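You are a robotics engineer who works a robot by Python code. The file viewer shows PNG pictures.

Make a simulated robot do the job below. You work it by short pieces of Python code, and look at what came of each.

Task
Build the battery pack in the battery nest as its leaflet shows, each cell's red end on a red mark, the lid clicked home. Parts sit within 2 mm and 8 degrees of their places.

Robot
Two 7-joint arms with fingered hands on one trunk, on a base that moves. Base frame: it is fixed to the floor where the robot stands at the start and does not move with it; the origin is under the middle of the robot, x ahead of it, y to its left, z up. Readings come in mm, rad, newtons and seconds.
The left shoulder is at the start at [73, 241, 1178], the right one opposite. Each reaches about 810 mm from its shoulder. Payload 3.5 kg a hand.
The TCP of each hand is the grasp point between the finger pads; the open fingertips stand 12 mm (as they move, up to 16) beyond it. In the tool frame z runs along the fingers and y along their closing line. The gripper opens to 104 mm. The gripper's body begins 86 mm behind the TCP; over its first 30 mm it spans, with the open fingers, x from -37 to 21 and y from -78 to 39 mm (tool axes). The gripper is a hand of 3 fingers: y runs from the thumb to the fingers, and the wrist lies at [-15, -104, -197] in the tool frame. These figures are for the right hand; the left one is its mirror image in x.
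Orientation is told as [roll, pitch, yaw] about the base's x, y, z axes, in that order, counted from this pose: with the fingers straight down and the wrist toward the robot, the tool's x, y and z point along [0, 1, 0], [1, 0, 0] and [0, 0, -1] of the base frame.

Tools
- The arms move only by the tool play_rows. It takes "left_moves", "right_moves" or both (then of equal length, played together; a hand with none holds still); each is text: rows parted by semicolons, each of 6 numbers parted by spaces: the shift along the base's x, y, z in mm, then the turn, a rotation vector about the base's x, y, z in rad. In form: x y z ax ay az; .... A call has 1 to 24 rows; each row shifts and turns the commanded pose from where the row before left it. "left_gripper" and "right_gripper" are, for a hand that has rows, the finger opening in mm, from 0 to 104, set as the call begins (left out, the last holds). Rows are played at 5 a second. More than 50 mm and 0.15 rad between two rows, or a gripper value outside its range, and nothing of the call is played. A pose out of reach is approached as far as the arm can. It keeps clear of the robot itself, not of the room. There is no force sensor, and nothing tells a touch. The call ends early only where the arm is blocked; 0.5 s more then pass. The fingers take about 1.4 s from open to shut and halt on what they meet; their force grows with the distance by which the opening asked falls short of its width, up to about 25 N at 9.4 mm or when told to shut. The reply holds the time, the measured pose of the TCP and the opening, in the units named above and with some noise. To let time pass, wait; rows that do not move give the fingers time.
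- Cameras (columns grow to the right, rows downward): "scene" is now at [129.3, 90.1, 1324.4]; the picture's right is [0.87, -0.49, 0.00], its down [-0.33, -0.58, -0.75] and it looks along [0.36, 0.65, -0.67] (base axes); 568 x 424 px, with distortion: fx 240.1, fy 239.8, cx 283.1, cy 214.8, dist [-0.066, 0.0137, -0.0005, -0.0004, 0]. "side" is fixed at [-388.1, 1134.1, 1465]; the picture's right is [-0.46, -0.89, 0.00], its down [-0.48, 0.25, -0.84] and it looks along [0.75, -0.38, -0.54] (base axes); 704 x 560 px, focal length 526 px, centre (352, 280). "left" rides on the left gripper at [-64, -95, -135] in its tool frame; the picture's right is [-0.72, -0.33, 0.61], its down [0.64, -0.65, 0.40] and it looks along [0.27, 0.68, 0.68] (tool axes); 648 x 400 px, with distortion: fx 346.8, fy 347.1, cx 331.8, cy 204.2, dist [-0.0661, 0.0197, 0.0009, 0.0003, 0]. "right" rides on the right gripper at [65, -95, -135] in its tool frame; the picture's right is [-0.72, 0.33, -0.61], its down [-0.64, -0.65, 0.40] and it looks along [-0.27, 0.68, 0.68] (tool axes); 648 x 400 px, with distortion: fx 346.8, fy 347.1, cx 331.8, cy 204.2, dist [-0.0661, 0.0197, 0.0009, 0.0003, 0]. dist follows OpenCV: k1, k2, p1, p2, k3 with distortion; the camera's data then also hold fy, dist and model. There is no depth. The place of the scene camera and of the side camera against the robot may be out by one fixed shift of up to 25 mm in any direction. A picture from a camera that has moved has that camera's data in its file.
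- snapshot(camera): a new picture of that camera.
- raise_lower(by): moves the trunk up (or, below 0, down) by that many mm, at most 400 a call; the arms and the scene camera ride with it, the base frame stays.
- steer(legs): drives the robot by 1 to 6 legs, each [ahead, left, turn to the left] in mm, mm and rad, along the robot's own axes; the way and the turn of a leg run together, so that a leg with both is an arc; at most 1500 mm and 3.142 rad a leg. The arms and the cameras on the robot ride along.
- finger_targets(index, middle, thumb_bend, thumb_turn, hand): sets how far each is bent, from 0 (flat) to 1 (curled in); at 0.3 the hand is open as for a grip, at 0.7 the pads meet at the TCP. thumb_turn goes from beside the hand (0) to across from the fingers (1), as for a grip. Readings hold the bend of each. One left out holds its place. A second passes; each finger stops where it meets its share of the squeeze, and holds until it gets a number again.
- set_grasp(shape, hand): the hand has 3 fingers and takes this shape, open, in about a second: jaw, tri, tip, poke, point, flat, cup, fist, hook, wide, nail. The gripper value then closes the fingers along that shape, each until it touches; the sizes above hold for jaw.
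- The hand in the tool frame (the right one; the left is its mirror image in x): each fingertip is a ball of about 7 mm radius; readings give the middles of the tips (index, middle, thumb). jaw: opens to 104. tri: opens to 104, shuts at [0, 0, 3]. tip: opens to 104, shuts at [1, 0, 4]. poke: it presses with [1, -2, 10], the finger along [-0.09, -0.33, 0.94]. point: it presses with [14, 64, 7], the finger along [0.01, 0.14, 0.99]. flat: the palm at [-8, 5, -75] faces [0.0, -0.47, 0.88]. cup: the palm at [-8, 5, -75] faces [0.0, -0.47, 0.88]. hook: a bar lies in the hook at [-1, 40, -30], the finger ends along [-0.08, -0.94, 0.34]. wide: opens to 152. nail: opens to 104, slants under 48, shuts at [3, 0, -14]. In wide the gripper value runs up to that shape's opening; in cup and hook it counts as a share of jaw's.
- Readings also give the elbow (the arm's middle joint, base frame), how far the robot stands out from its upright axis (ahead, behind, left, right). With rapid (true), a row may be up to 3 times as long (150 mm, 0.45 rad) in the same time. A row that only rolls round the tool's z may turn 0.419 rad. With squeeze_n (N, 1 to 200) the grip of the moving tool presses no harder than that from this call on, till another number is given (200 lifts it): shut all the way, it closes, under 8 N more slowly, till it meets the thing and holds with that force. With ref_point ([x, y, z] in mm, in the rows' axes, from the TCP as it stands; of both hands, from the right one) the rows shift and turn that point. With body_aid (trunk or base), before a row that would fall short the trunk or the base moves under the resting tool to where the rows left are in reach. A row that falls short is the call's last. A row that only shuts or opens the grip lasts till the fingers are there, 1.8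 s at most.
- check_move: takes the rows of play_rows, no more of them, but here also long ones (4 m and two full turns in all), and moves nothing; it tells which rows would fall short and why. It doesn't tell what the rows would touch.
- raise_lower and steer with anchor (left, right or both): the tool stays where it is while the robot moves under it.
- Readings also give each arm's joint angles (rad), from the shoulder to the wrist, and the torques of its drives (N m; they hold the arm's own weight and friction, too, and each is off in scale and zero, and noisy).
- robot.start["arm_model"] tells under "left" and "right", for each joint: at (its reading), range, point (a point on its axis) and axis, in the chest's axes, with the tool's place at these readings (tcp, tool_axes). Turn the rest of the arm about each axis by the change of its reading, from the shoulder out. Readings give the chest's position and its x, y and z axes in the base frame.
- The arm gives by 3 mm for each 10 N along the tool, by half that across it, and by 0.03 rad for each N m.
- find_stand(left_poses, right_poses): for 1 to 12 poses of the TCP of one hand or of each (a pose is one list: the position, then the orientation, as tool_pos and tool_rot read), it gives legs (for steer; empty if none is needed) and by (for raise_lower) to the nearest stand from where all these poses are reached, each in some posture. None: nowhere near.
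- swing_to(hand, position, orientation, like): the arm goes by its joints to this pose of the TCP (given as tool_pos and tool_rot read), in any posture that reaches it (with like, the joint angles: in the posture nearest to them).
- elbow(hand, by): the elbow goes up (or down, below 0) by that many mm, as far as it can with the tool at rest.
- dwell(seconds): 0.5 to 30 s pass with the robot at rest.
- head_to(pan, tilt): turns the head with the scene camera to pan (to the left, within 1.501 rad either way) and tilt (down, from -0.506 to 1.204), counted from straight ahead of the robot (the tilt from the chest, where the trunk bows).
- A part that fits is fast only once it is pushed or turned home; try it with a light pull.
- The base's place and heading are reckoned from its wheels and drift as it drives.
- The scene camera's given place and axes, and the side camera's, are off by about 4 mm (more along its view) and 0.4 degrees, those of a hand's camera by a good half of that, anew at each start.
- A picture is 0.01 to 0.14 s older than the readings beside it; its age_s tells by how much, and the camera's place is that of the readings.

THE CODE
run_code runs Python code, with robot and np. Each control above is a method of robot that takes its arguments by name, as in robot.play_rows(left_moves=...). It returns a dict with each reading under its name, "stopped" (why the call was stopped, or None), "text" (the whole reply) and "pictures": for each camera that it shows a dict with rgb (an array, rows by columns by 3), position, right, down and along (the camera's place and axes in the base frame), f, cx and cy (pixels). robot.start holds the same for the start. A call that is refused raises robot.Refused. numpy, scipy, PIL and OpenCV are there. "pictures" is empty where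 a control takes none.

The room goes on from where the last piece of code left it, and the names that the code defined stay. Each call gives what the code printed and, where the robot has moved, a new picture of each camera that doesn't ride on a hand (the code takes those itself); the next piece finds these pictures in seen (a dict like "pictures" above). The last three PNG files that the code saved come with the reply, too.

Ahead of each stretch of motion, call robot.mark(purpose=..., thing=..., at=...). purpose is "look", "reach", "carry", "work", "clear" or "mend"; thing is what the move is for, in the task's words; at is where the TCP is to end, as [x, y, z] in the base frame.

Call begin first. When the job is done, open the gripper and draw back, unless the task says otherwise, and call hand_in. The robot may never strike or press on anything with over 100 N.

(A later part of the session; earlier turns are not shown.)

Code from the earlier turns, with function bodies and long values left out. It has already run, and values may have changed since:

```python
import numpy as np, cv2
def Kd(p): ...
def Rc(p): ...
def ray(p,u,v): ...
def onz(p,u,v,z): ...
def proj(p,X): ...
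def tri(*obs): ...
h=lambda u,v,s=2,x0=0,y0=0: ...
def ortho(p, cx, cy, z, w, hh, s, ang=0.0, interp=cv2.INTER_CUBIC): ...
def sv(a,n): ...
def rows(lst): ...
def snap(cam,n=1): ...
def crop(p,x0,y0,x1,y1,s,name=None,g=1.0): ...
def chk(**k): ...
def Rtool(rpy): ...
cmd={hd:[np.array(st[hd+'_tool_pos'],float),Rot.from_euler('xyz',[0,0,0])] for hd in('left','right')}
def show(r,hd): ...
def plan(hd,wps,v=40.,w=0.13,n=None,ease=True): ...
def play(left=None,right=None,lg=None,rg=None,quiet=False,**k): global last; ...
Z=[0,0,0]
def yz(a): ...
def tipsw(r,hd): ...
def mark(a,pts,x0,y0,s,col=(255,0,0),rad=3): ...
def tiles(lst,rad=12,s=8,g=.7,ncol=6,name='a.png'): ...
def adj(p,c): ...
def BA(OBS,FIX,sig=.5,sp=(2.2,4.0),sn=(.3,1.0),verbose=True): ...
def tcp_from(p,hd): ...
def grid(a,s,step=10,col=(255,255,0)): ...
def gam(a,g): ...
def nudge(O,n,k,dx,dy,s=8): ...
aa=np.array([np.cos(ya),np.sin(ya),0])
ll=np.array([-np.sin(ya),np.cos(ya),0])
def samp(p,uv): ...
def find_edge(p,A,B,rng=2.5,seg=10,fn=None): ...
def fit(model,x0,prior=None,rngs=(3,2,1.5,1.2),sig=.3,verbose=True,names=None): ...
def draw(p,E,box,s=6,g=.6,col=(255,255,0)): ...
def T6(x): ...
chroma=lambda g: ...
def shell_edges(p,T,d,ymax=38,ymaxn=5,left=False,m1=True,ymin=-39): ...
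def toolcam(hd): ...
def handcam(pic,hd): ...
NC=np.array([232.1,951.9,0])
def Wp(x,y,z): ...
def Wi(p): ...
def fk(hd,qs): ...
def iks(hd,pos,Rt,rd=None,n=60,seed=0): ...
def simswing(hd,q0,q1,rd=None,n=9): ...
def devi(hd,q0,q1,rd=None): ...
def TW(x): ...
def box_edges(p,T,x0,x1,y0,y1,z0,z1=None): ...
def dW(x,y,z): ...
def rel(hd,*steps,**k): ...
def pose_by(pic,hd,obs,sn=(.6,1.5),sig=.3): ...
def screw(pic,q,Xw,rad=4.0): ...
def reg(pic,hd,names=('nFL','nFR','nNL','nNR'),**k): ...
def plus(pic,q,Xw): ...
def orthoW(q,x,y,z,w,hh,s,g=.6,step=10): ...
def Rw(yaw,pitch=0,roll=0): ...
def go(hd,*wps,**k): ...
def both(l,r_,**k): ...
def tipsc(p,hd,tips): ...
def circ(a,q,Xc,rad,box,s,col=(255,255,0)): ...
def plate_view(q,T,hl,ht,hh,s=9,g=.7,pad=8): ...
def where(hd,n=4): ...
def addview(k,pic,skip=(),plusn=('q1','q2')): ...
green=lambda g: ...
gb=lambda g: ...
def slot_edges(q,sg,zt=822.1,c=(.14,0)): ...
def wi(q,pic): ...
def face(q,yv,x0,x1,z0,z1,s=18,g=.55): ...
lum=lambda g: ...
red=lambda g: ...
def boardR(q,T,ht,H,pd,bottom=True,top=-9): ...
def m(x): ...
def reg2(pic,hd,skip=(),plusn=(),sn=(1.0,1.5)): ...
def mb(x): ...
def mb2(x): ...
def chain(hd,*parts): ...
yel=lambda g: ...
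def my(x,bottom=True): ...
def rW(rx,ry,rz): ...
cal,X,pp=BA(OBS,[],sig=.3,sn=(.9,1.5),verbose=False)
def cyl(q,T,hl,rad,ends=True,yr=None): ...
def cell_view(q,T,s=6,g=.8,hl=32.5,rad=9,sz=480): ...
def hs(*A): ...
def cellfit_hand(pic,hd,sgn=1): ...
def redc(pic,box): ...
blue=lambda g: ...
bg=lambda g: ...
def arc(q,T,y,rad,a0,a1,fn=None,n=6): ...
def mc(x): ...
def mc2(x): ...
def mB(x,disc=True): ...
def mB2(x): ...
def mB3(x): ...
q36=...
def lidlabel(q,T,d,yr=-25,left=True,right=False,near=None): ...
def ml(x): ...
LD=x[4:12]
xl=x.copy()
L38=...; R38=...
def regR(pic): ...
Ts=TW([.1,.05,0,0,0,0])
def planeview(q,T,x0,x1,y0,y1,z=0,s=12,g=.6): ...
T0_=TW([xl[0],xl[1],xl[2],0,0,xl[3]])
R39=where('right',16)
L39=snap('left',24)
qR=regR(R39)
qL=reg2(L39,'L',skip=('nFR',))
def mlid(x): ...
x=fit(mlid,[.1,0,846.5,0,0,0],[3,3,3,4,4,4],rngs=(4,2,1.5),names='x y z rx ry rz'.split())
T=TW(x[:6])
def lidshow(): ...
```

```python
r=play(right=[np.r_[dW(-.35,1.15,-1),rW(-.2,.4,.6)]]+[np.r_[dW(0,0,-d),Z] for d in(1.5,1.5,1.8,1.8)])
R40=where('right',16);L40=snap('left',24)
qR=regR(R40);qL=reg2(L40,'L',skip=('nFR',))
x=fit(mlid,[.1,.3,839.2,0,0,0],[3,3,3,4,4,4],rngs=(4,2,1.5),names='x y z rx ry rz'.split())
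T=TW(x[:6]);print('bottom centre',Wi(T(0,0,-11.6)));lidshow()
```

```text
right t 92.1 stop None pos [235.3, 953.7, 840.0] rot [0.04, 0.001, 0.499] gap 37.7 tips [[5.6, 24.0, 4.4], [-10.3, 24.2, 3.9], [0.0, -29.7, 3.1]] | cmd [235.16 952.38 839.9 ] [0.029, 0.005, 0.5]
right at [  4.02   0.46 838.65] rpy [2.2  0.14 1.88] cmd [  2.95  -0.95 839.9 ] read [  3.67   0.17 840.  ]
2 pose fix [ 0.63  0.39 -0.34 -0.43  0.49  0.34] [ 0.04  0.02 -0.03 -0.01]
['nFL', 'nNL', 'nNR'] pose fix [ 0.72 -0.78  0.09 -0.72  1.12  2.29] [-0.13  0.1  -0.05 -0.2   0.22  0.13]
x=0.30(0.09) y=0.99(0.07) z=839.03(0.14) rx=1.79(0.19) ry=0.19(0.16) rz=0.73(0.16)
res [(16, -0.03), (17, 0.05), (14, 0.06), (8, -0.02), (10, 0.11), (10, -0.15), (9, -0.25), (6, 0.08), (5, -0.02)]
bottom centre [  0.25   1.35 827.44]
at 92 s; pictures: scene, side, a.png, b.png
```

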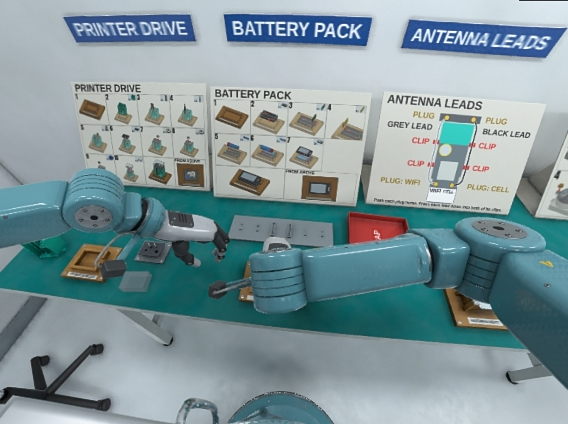

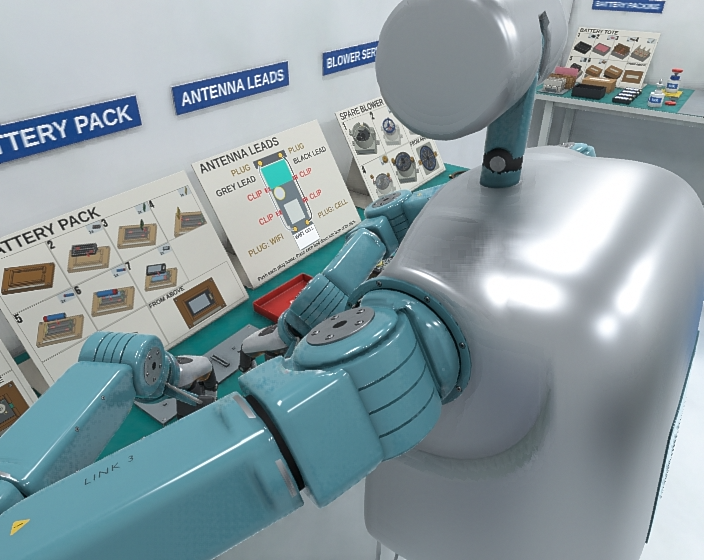

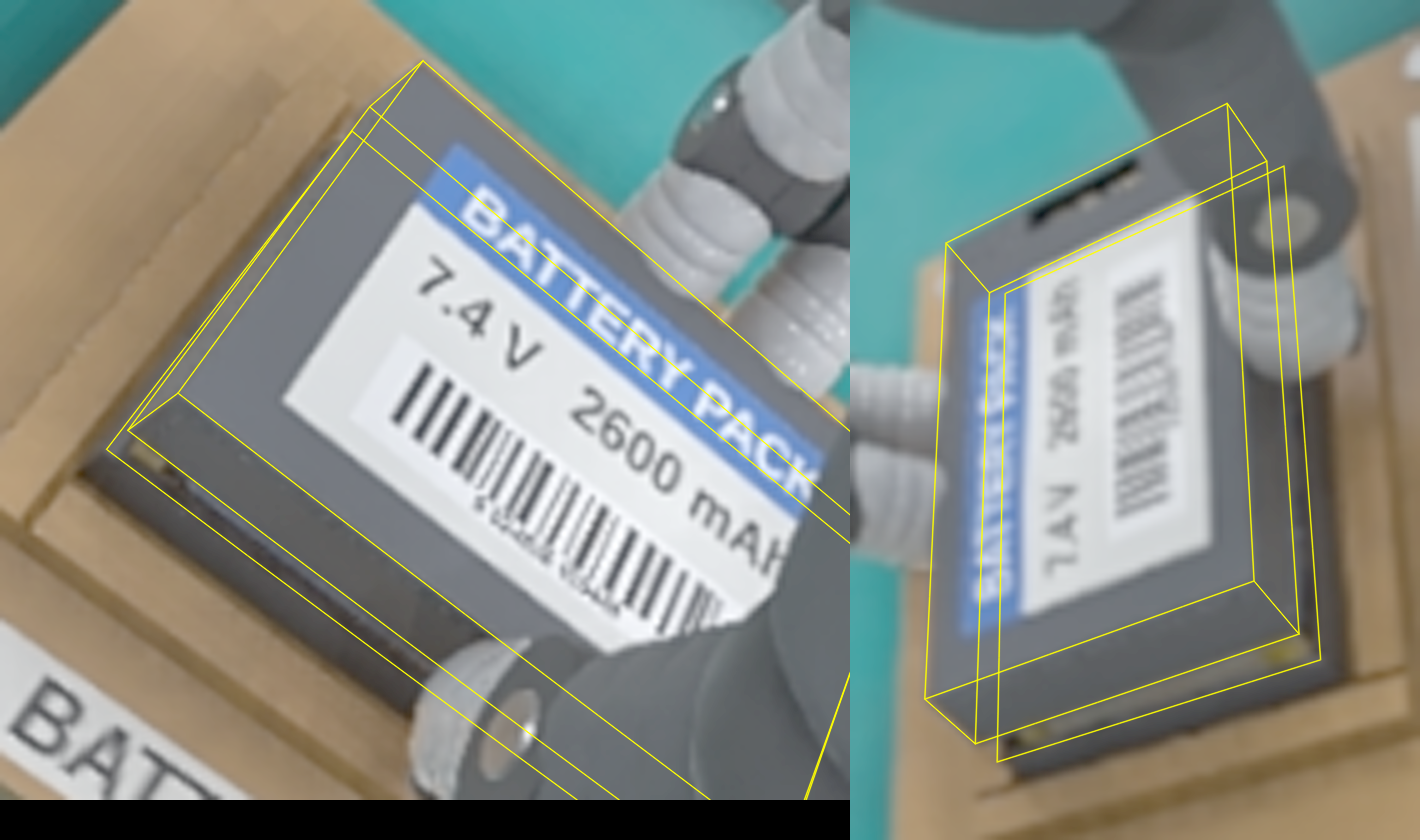

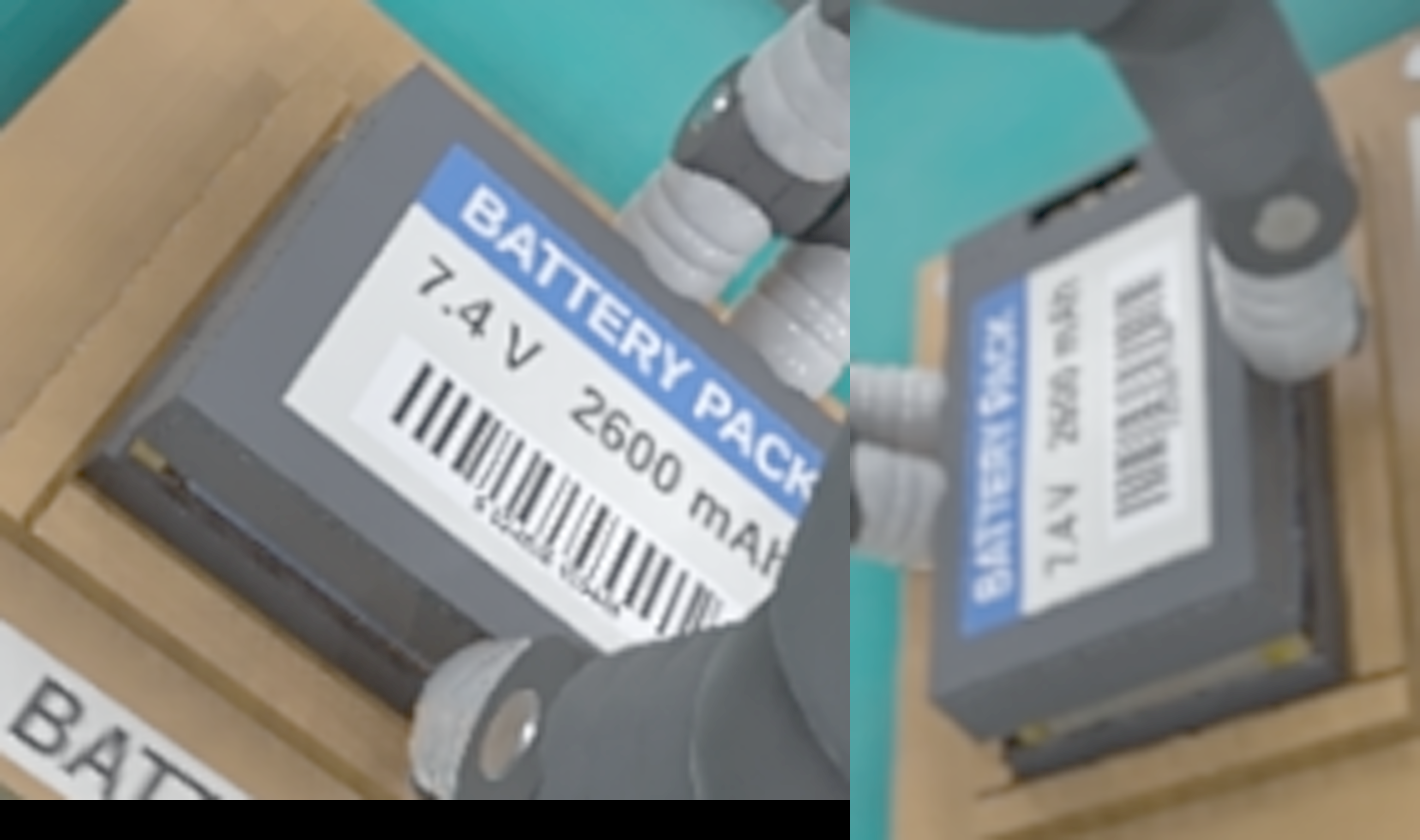

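```python
r=play(right=[np.r_[dW(-.1,-.55,-1),rW(-1.6,-.1,-.5)]]+[np.r_[dW(0,0,-d),Z] for d in(1.5,1.5,1.4)])
R41=where('right',16);L41=snap('left',24)
qR=regR(R41);qL=reg2(L41,'L',skip=('nFR',))
x=fit(mlid,[.1,.4,834.2,0,0,0],[3,3,3,4,4,4],rngs=(4,2,1.5),names='x y z rx ry rz'.split())
T=TW(x[:6]);print('bottom centre',Wi(T(0,0,-11.6)));lidshow();print(r['right_joint torques'])
```

```text
right t 93.3 stop None pos [234.6, 952.5, 836.2] rot [0.007, 0.004, 0.493] gap 37.7 tips [[5.6, 24.0, 4.4], [-10.3, 24.2, 3.9], [0.0, -29.7, 3.1]] | cmd [235.32 951.84 834.5 ] [0.001, 0.004, 0.491]
right at [  1.87  -0.67 835.63] rpy [0.33 0.23 1.49] cmd [  2.85  -1.5  834.5 ] read [  2.5   -0.59 836.2 ]
2 pose fix [ 0.89 -0.63  1.35  0.37  0.3  -0.21] [-0.03  0.    0.03 -0.01]
['nFL', 'nNL', 'nNR'] pose fix [ 0.79 -0.59  0.11 -0.18  0.79  1.46] [-0.07  0.02 -0.02 -0.08  0.12  0.07]
x=-0.03(0.09) y=0.05(0.08) z=836.02(0.14) rx=-0.54(0.20) ry=-0.18(0.17) rz=0.42(0.16)
res [(16, -0.06), (17, -0.0), (14, -0.01), (8, 0.01), (11, 0.26), (11, -0.02), (9, -0.01), (6, 0.02), (5, -0.06)]
bottom centre [  0.01  -0.06 824.42]
[9.23, -1.75, 4.25, 2.53, -0.21, -0.11, 0.15]
at 93 s; pictures: scene, side, a.png, b.png
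```

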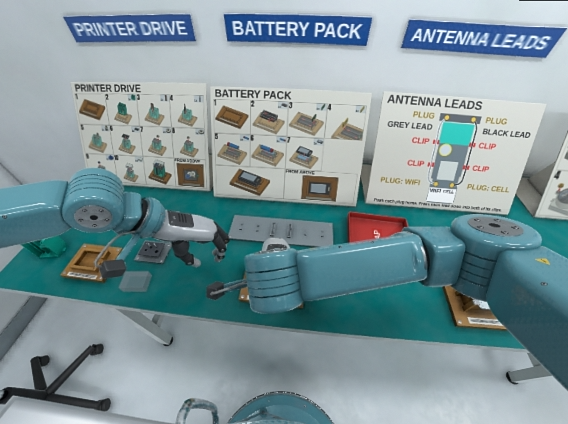

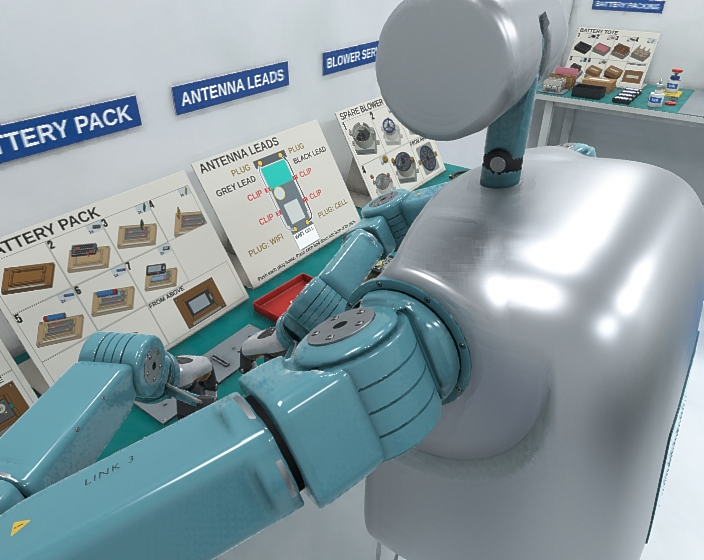

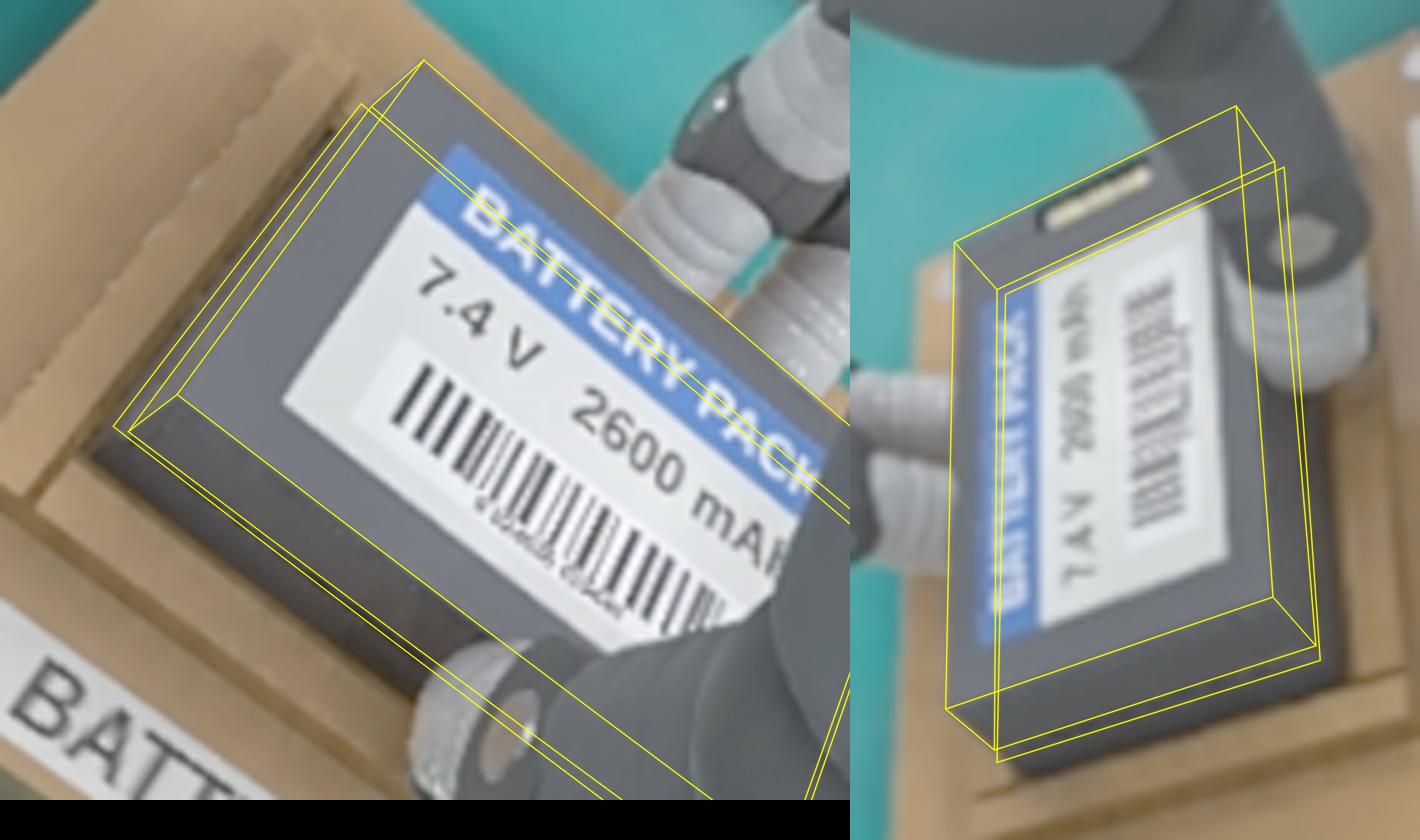

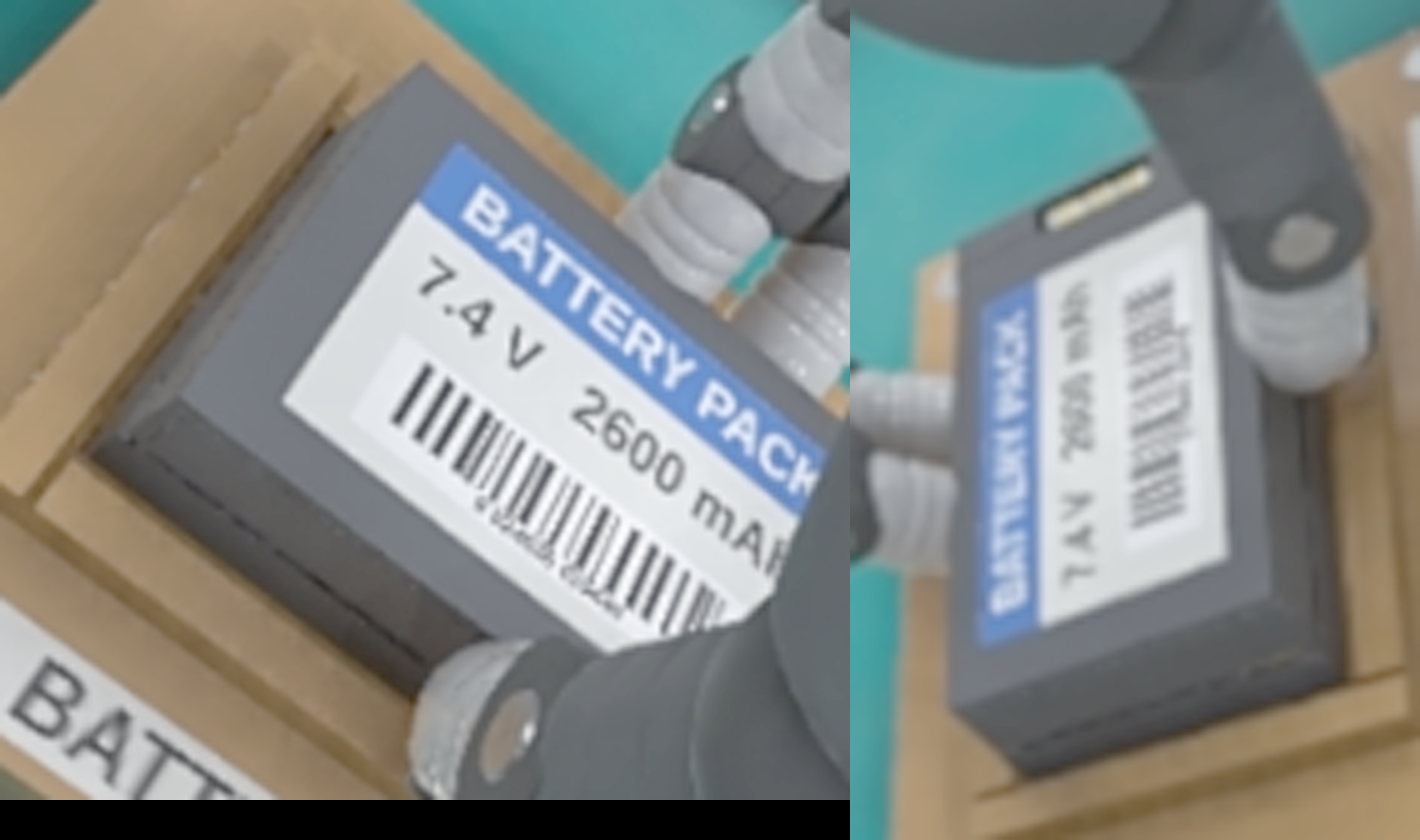

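```python
robot.mark(purpose='work',thing='lid',at=Wp(2.5,-1,834).tolist())
r=play(right=[np.zeros(6)]+[np.r_[dW(0,0,-1.5),Z]]*4,rg=0,squeeze_n=24)
R42=where('right',16);L42=snap('left',24)
qR=regR(R42);qL=reg2(L42,'L',skip=('nFR',))
x=fit(mlid,[0,.05,835,0,0,0],[3,3,3,4,4,4],rngs=(4,2,1.5),names='x y z rx ry rz'.split())
T=TW(x[:6]);print('bottom centre',Wi(T(0,0,-11.6)));lidshow();print(r['right_joint torques'])
```

```text
right t 94.5 stop None pos [234.4, 953.2, 834.2] rot [0.009, 0.003, 0.493] gap 35.6 tips [[6.5, 22.7, 3.6], [-12.0, 24.1, 3.8], [0.0, -29.7, 3.1]] | cmd [235.32 951.84 828.5 ] [0.001, 0.004, 0.491]
right at [  2.36  -0.19 834.68] rpy [0.6  0.08 1.55] cmd [  2.85  -1.5  828.5 ] read [  2.64   0.13 834.2 ]
2 pose fix [ 0.41 -0.52  1.34 -0.34  0.48  0.47] [ 0.02  0.05 -0.01 -0.04]
['nFL', 'nNL', 'nNR'] pose fix [ 0.77 -0.5  -0.06 -0.02  0.58  0.38] [-0.02  0.02 -0.   -0.05  0.04  0.03]
x=-0.01(0.09) y=0.26(0.08) z=835.66(0.14) rx=-0.70(0.21) ry=-0.51(0.17) rz=0.47(0.16)
res [(16, -0.08), (17, -0.01), (14, -0.03), (8, 0.02), (11, 0.35), (11, -0.01), (9, 0.02), (6, 0.02), (5, -0.08)]
bottom centre [  0.1    0.12 824.06]
[5.83, -1.17, 1.09, 1.34, 0.86, 0.31, 0.0]
at 95 s; pictures: scene, side, a.png, b.png
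```

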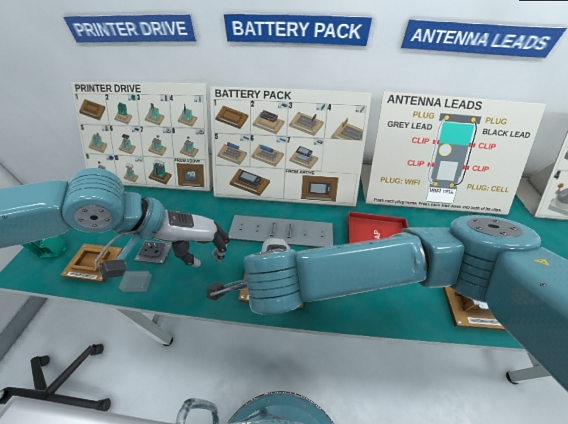

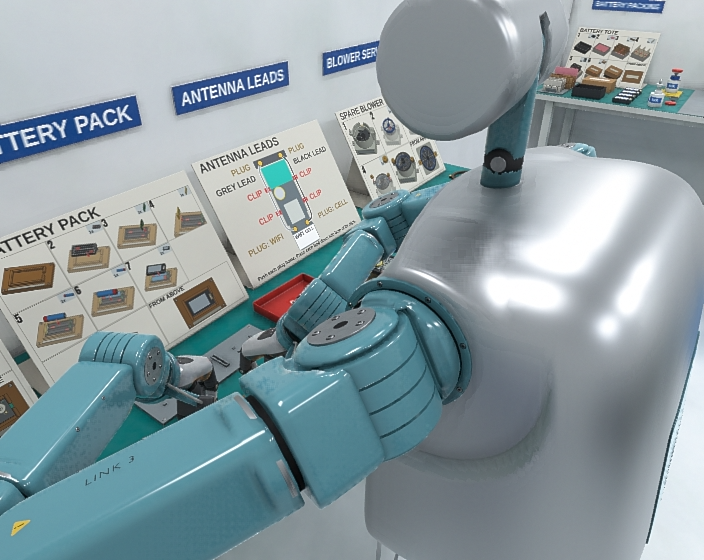

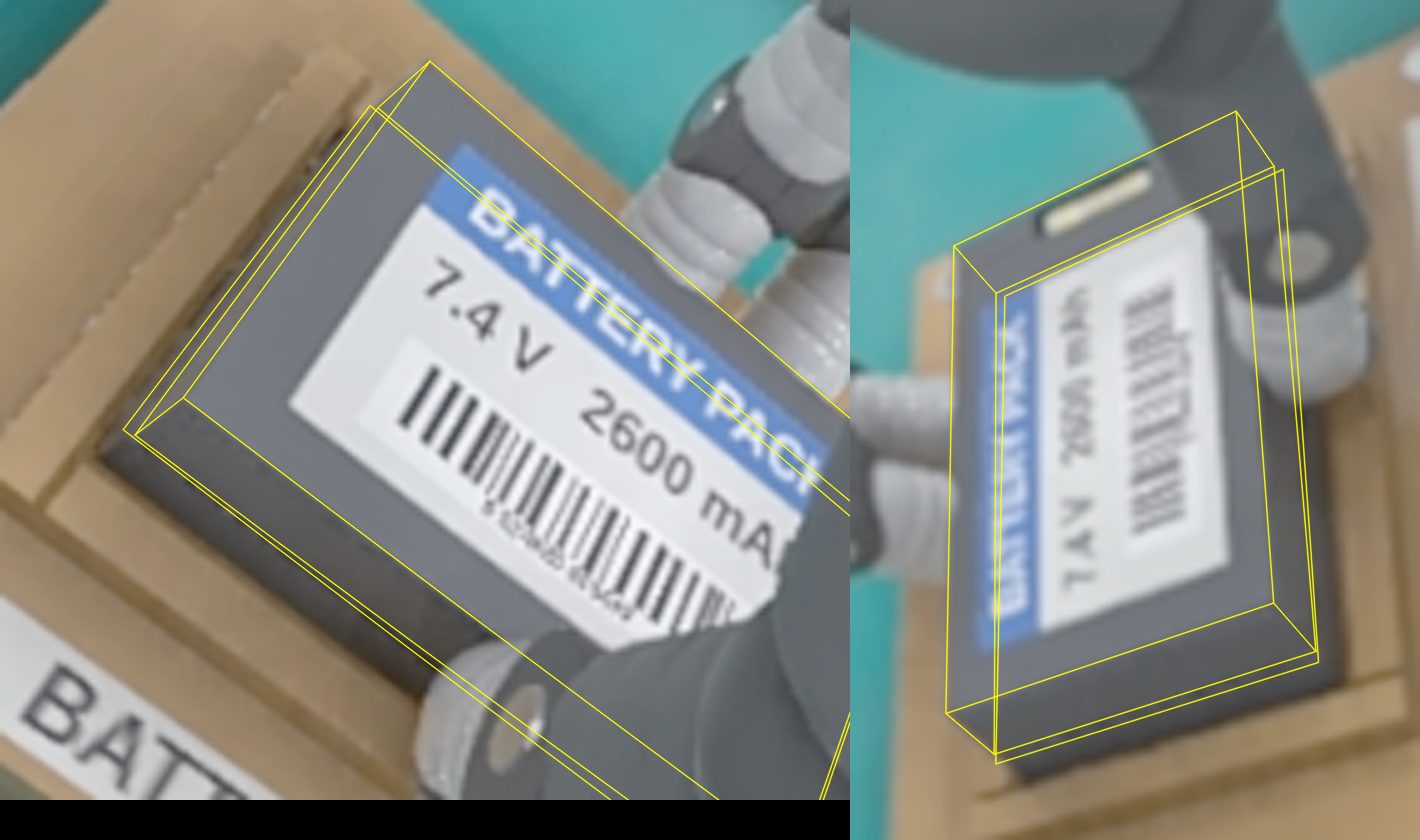

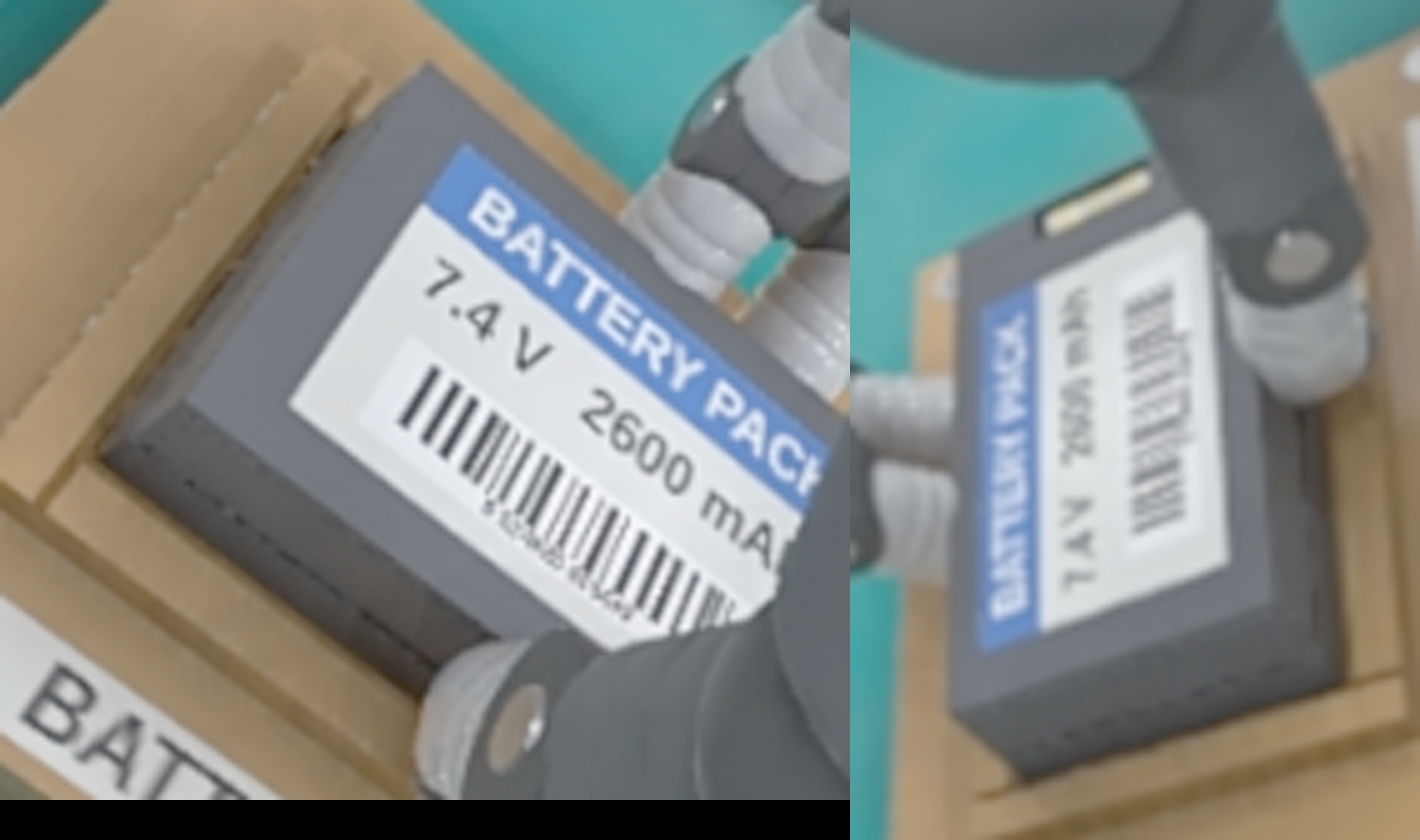

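```python
def Jv(hd,rd):
    q=np.array(rd[hd+'_joint angles']);Cx=np.array(rd['chest axes']).T;J=[]
    for i in range(7):
        d=np.zeros(7);d[i]=1e-4;J.append(Cx@(fk(hd,q+d)[0]-fk(hd,q-d)[0])/2e-4/1000)
    return np.array(J)
J=Jv('right',r);dt=np.array(r['right_joint torques'])-[9.23,-1.75,4.25,2.53,-0.21,-0.11,0.15]
print('extra force',np.linalg.lstsq(J,dt,rcond=None)[0],J[:,2])
def sideview(q,o,ex,w,z0,z1,s=14,g=.45):
    T=lambda a,b,c:Wp(o[0]+ex[0]*b,o[1]+ex[1]*b,a)
    xs=np.arange(z1,z0,-1/s);ys=np.arange(w/2,-w/2,-1/s);yy,xx=np.meshgrid(ys,xs)
    Pw=NC+(o[0]+ex[0]*yy[...,None])*aa+(o[1]+ex[1]*yy[...,None])*ll+xx[...,None]*np.array([0,0,1.])
    c=(Pw.reshape(-1,3)-q['position'])@Rc(q);K,d=Kd(q);x=c[:,0]/c[:,2];y=c[:,1]/c[:,2];r2=x*x+y*y;k=1+d[0]*r2+d[1]*r2*r2
    u=K[0,0]*(x*k+2*d[2]*x*y+d[3]*(r2+2*x*x))+K[0,2];v=K[1,1]*(y*k+d[2]*(r2+2*y*y)+2*d[3]*x*y)+K[1,2]
    a=cv2.remap(q['rgb'],u.reshape(xx.shape).astype('f4'),v.reshape(xx.shape).astype('f4'),cv2.INTER_CUBIC).astype(float)
    a=np.ascontiguousarray(np.clip(a*3,0,255).astype('u1'))
    for zv in np.arange(815,z1,5): cv2.line(a,(0,int((z1-zv)*s)),(12,int((z1-zv)*s)),(255,0,0),1)
    return a
qR41=regR(R41);qL41=reg2(L41,'L',skip=('nFR',))
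sv(np.vstack([hs(sideview(a_,(-22.4,22),(0,1),46,812,840),sideview(b_,(0,40.7),(1,0),50,812,840)) for a_,b_ in((qR41,qL41),(qR,qL))]),'a.png')
```

```text
extra force [ -0.71   1.53 -11.06] [ 0.32 -0.13  0.29  0.12 -0.1  -0.01  0.01]
2 pose fix [ 0.89 -0.63  1.35  0.37  0.3  -0.21] [-0.03  0.    0.03 -0.01]
['nFL', 'nNL', 'nNR'] pose fix [ 0.79 -0.59  0.11 -0.18  0.79  1.46] [-0.07  0.02 -0.02 -0.08  0.12  0.07]
at 95 s; pictures: a.png
```

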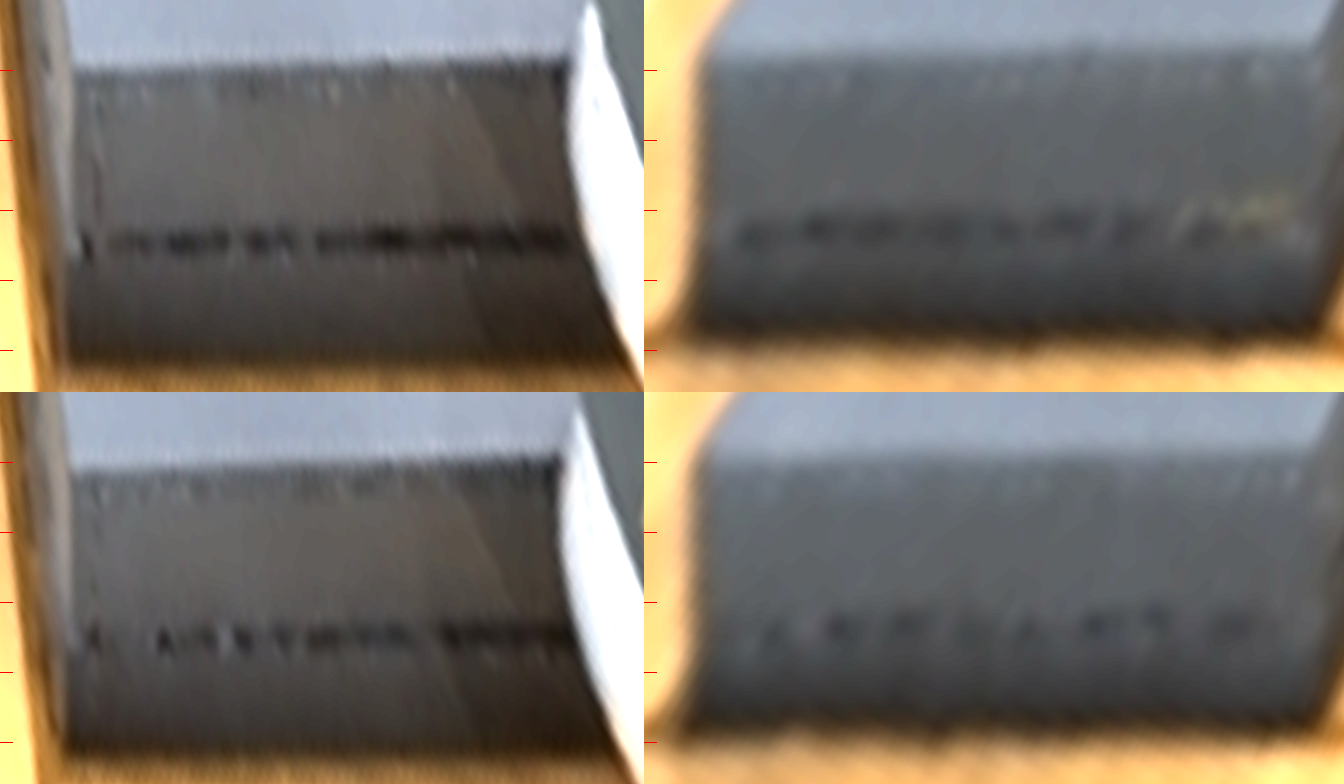

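```python
r=play(right=[np.r_[dW(0,0,-2),Z]]*3)
R43=where('right',16);L43=snap('left',24)
qR42,qL42=qR,qL
qR=regR(R43);qL=reg2(L43,'L',skip=('nFR',))
x=fit(mlid,[0,.05,835,0,0,0],[3,3,3,4,4,4],rngs=(4,2,1.5),names='x y z rx ry rz'.split())
T=TW(x[:6]);lidshow()
dt=np.array(r['right_joint torques'])-[9.23,-1.75,4.25,2.53,-0.21,-0.11,0.15];print('extra force',np.linalg.lstsq(J,dt,rcond=None)[0])
sv(np.vstack([hs(sideview(a_,(-22.4,22),(0,1),46,812,840),sideview(b_,(0,40.7),(1,0),50,812,840)) for a_,b_ in((qR42,qL42),(qR,qL))]),'a.png')
```

```text
right t 95.3 stop None pos [235.0, 954.1, 832.7] rot [0.012, -0.003, 0.494] gap 36.1 tips [[5.8, 22.8, 2.0], [-12.7, 23.1, 2.7], [0.0, -29.7, 3.1]] | cmd [235.32 951.84 822.5 ] [0.001, 0.004, 0.491]
right at [  4.33   0.35 832.02] rpy [ 0.72 -0.09  1.57] cmd [  2.85  -1.5  822.5 ] read [  3.58   0.66 832.7 ]
2 pose fix [ 0.33  0.37 -0.38 -0.47  0.39  0.39] [ 0.04  0.02 -0.03 -0.01]
['nFL', 'nNL', 'nNR'] pose fix [-0.3  -0.18 -0.18 -0.64 -0.08  1.66] [-0.14  0.02  0.02 -0.1   0.12  0.09]
x=-0.41(0.09) y=0.58(0.08) z=834.79(0.14) rx=-0.44(0.20) ry=-0.47(0.16) rz=0.56(0.15)
res [(17, -0.03), (17, 0.04), (14, 0.02), (8, -0.01), (11, 0.2), (11, -0.17), (9, -0.06), (6, 0.07), (5, -0.03)]
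extra force [ -0.32   1.1  -19.03]
at 95 s; pictures: scene, side, b.png, a.png
```

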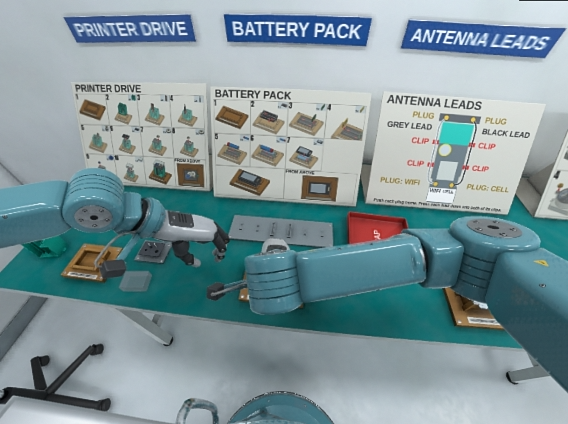

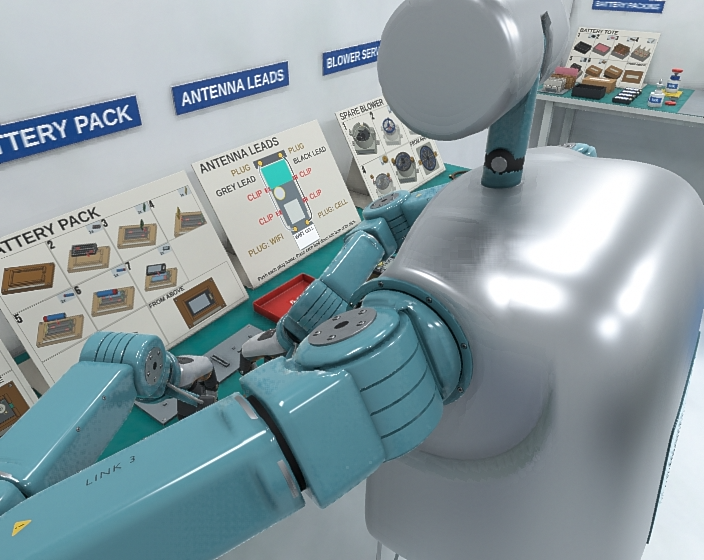

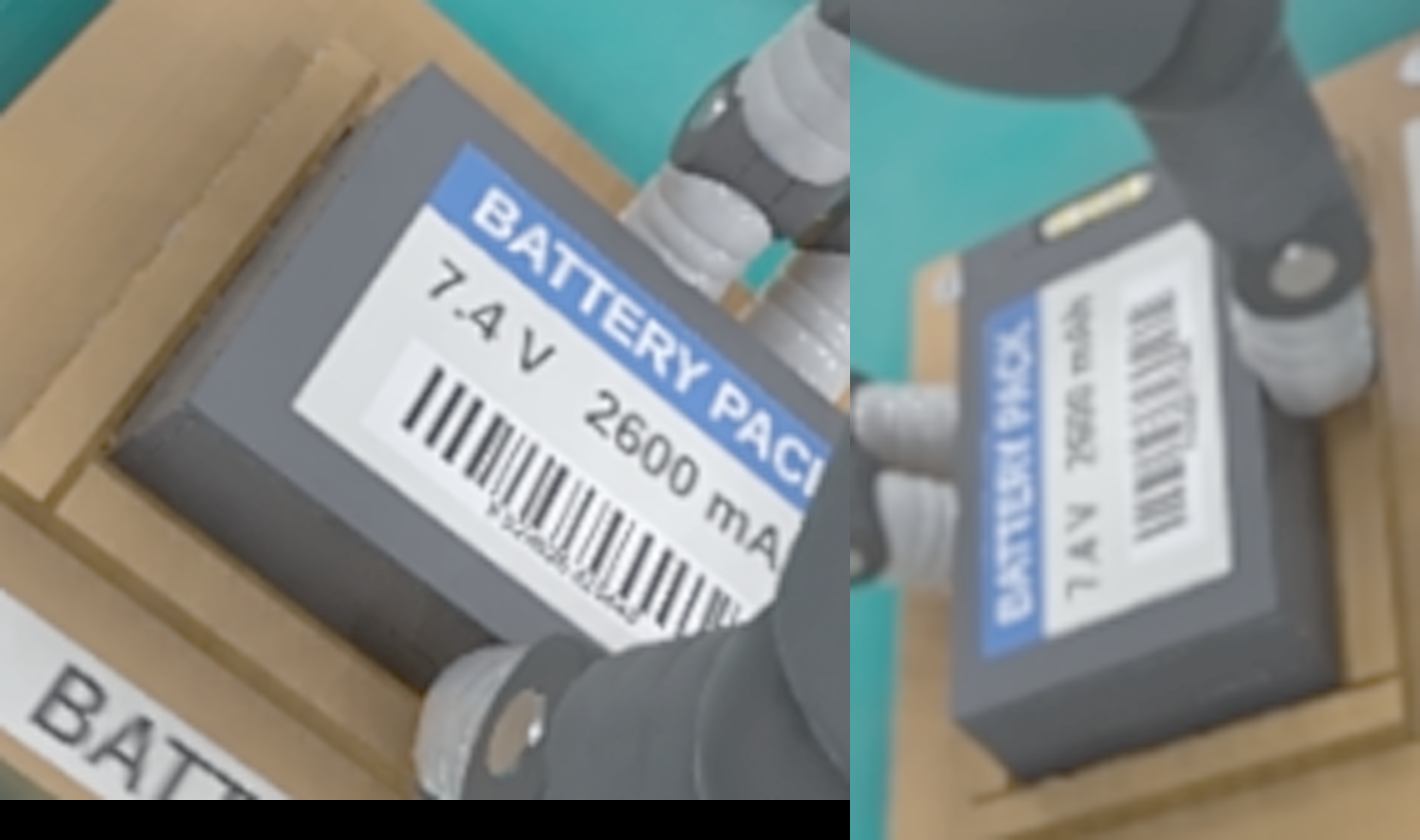

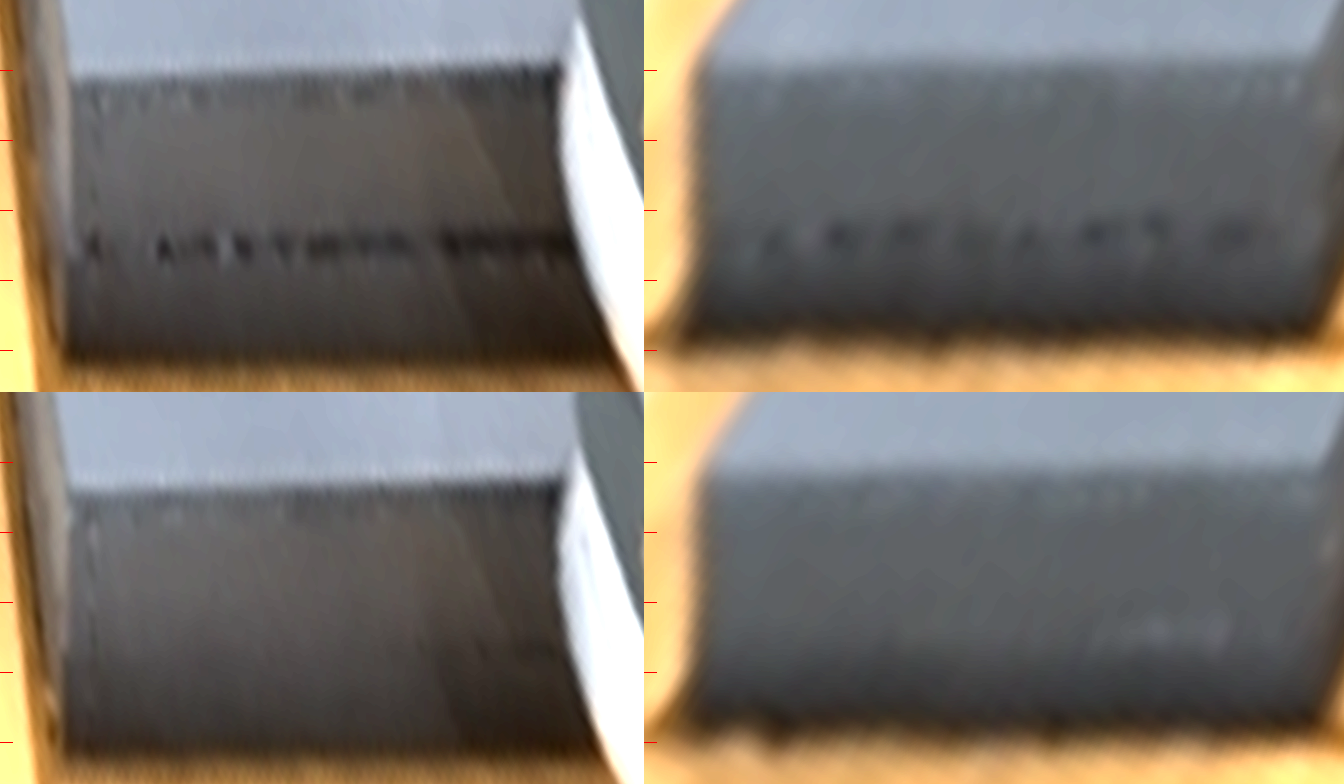

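```python
robot.mark(purpose='work',thing='lid',at=Wp(2.5,-1,837).tolist())
r=play(right=[np.r_[dW(0,0,d),Z] for d in(4,4,3.5,2,1.3)],rg=0,squeeze_n=14)
R44=where('right',16);L44=snap('left',24)
qR43,qL43=qR,qL
qR=regR(R44);qL=reg2(L44,'L',skip=('nFR',))
x=fit(mlid,[0,.05,837,0,0,0],[3,3,3,4,4,4],rngs=(5,3,2,1.5),names='x y z rx ry rz'.split())
T=TW(x[:6]);lidshow()
sv(np.vstack([hs(sideview(a_,(-22.4,22),(0,1),46,812,840),sideview(b_,(0,40.7),(1,0),50,812,840)) for a_,b_ in((qR43,qL43),(qR,qL))]),'a.png')
```

```text
right t 96.8 stop None pos [234.7, 953.5, 837.4] rot [0.007, 0.005, 0.495] gap 36.4 tips [[5.4, 23.3, 4.3], [-11.0, 22.9, 4.4], [-0.3, -31.6, 3.3]] | cmd [235.32 951.84 837.3 ] [0.001, 0.004, 0.491]
right at [  3.36   0.44 835.78] rpy [0.35 0.31 1.6 ] cmd [  2.85  -1.5  837.3 ] read [  3.04   0.26 837.4 ]
2 pose fix [ 1.34  0.51  0.17 -0.51  0.83  0.33] [ 0.05  0.02 -0.02 -0.01]
['nFL', 'nNL', 'nNR'] pose fix [-0.06  0.7  -0.82 -1.28 -0.1   2.1 ] [-0.2   0.02  0.07 -0.1   0.12  0.11]
x=-0.61(0.09) y=0.12(0.08) z=836.58(0.14) rx=-0.48(0.20) ry=-0.10(0.17) rz=0.36(0.16)
res [(16, -0.0), (17, 0.07), (14, 0.04), (8, -0.03), (11, 0.06), (11, -0.25), (9, -0.12), (6, 0.09), (5, 0.01)]
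at 97 s; pictures: scene, side, b.png, a.png
```

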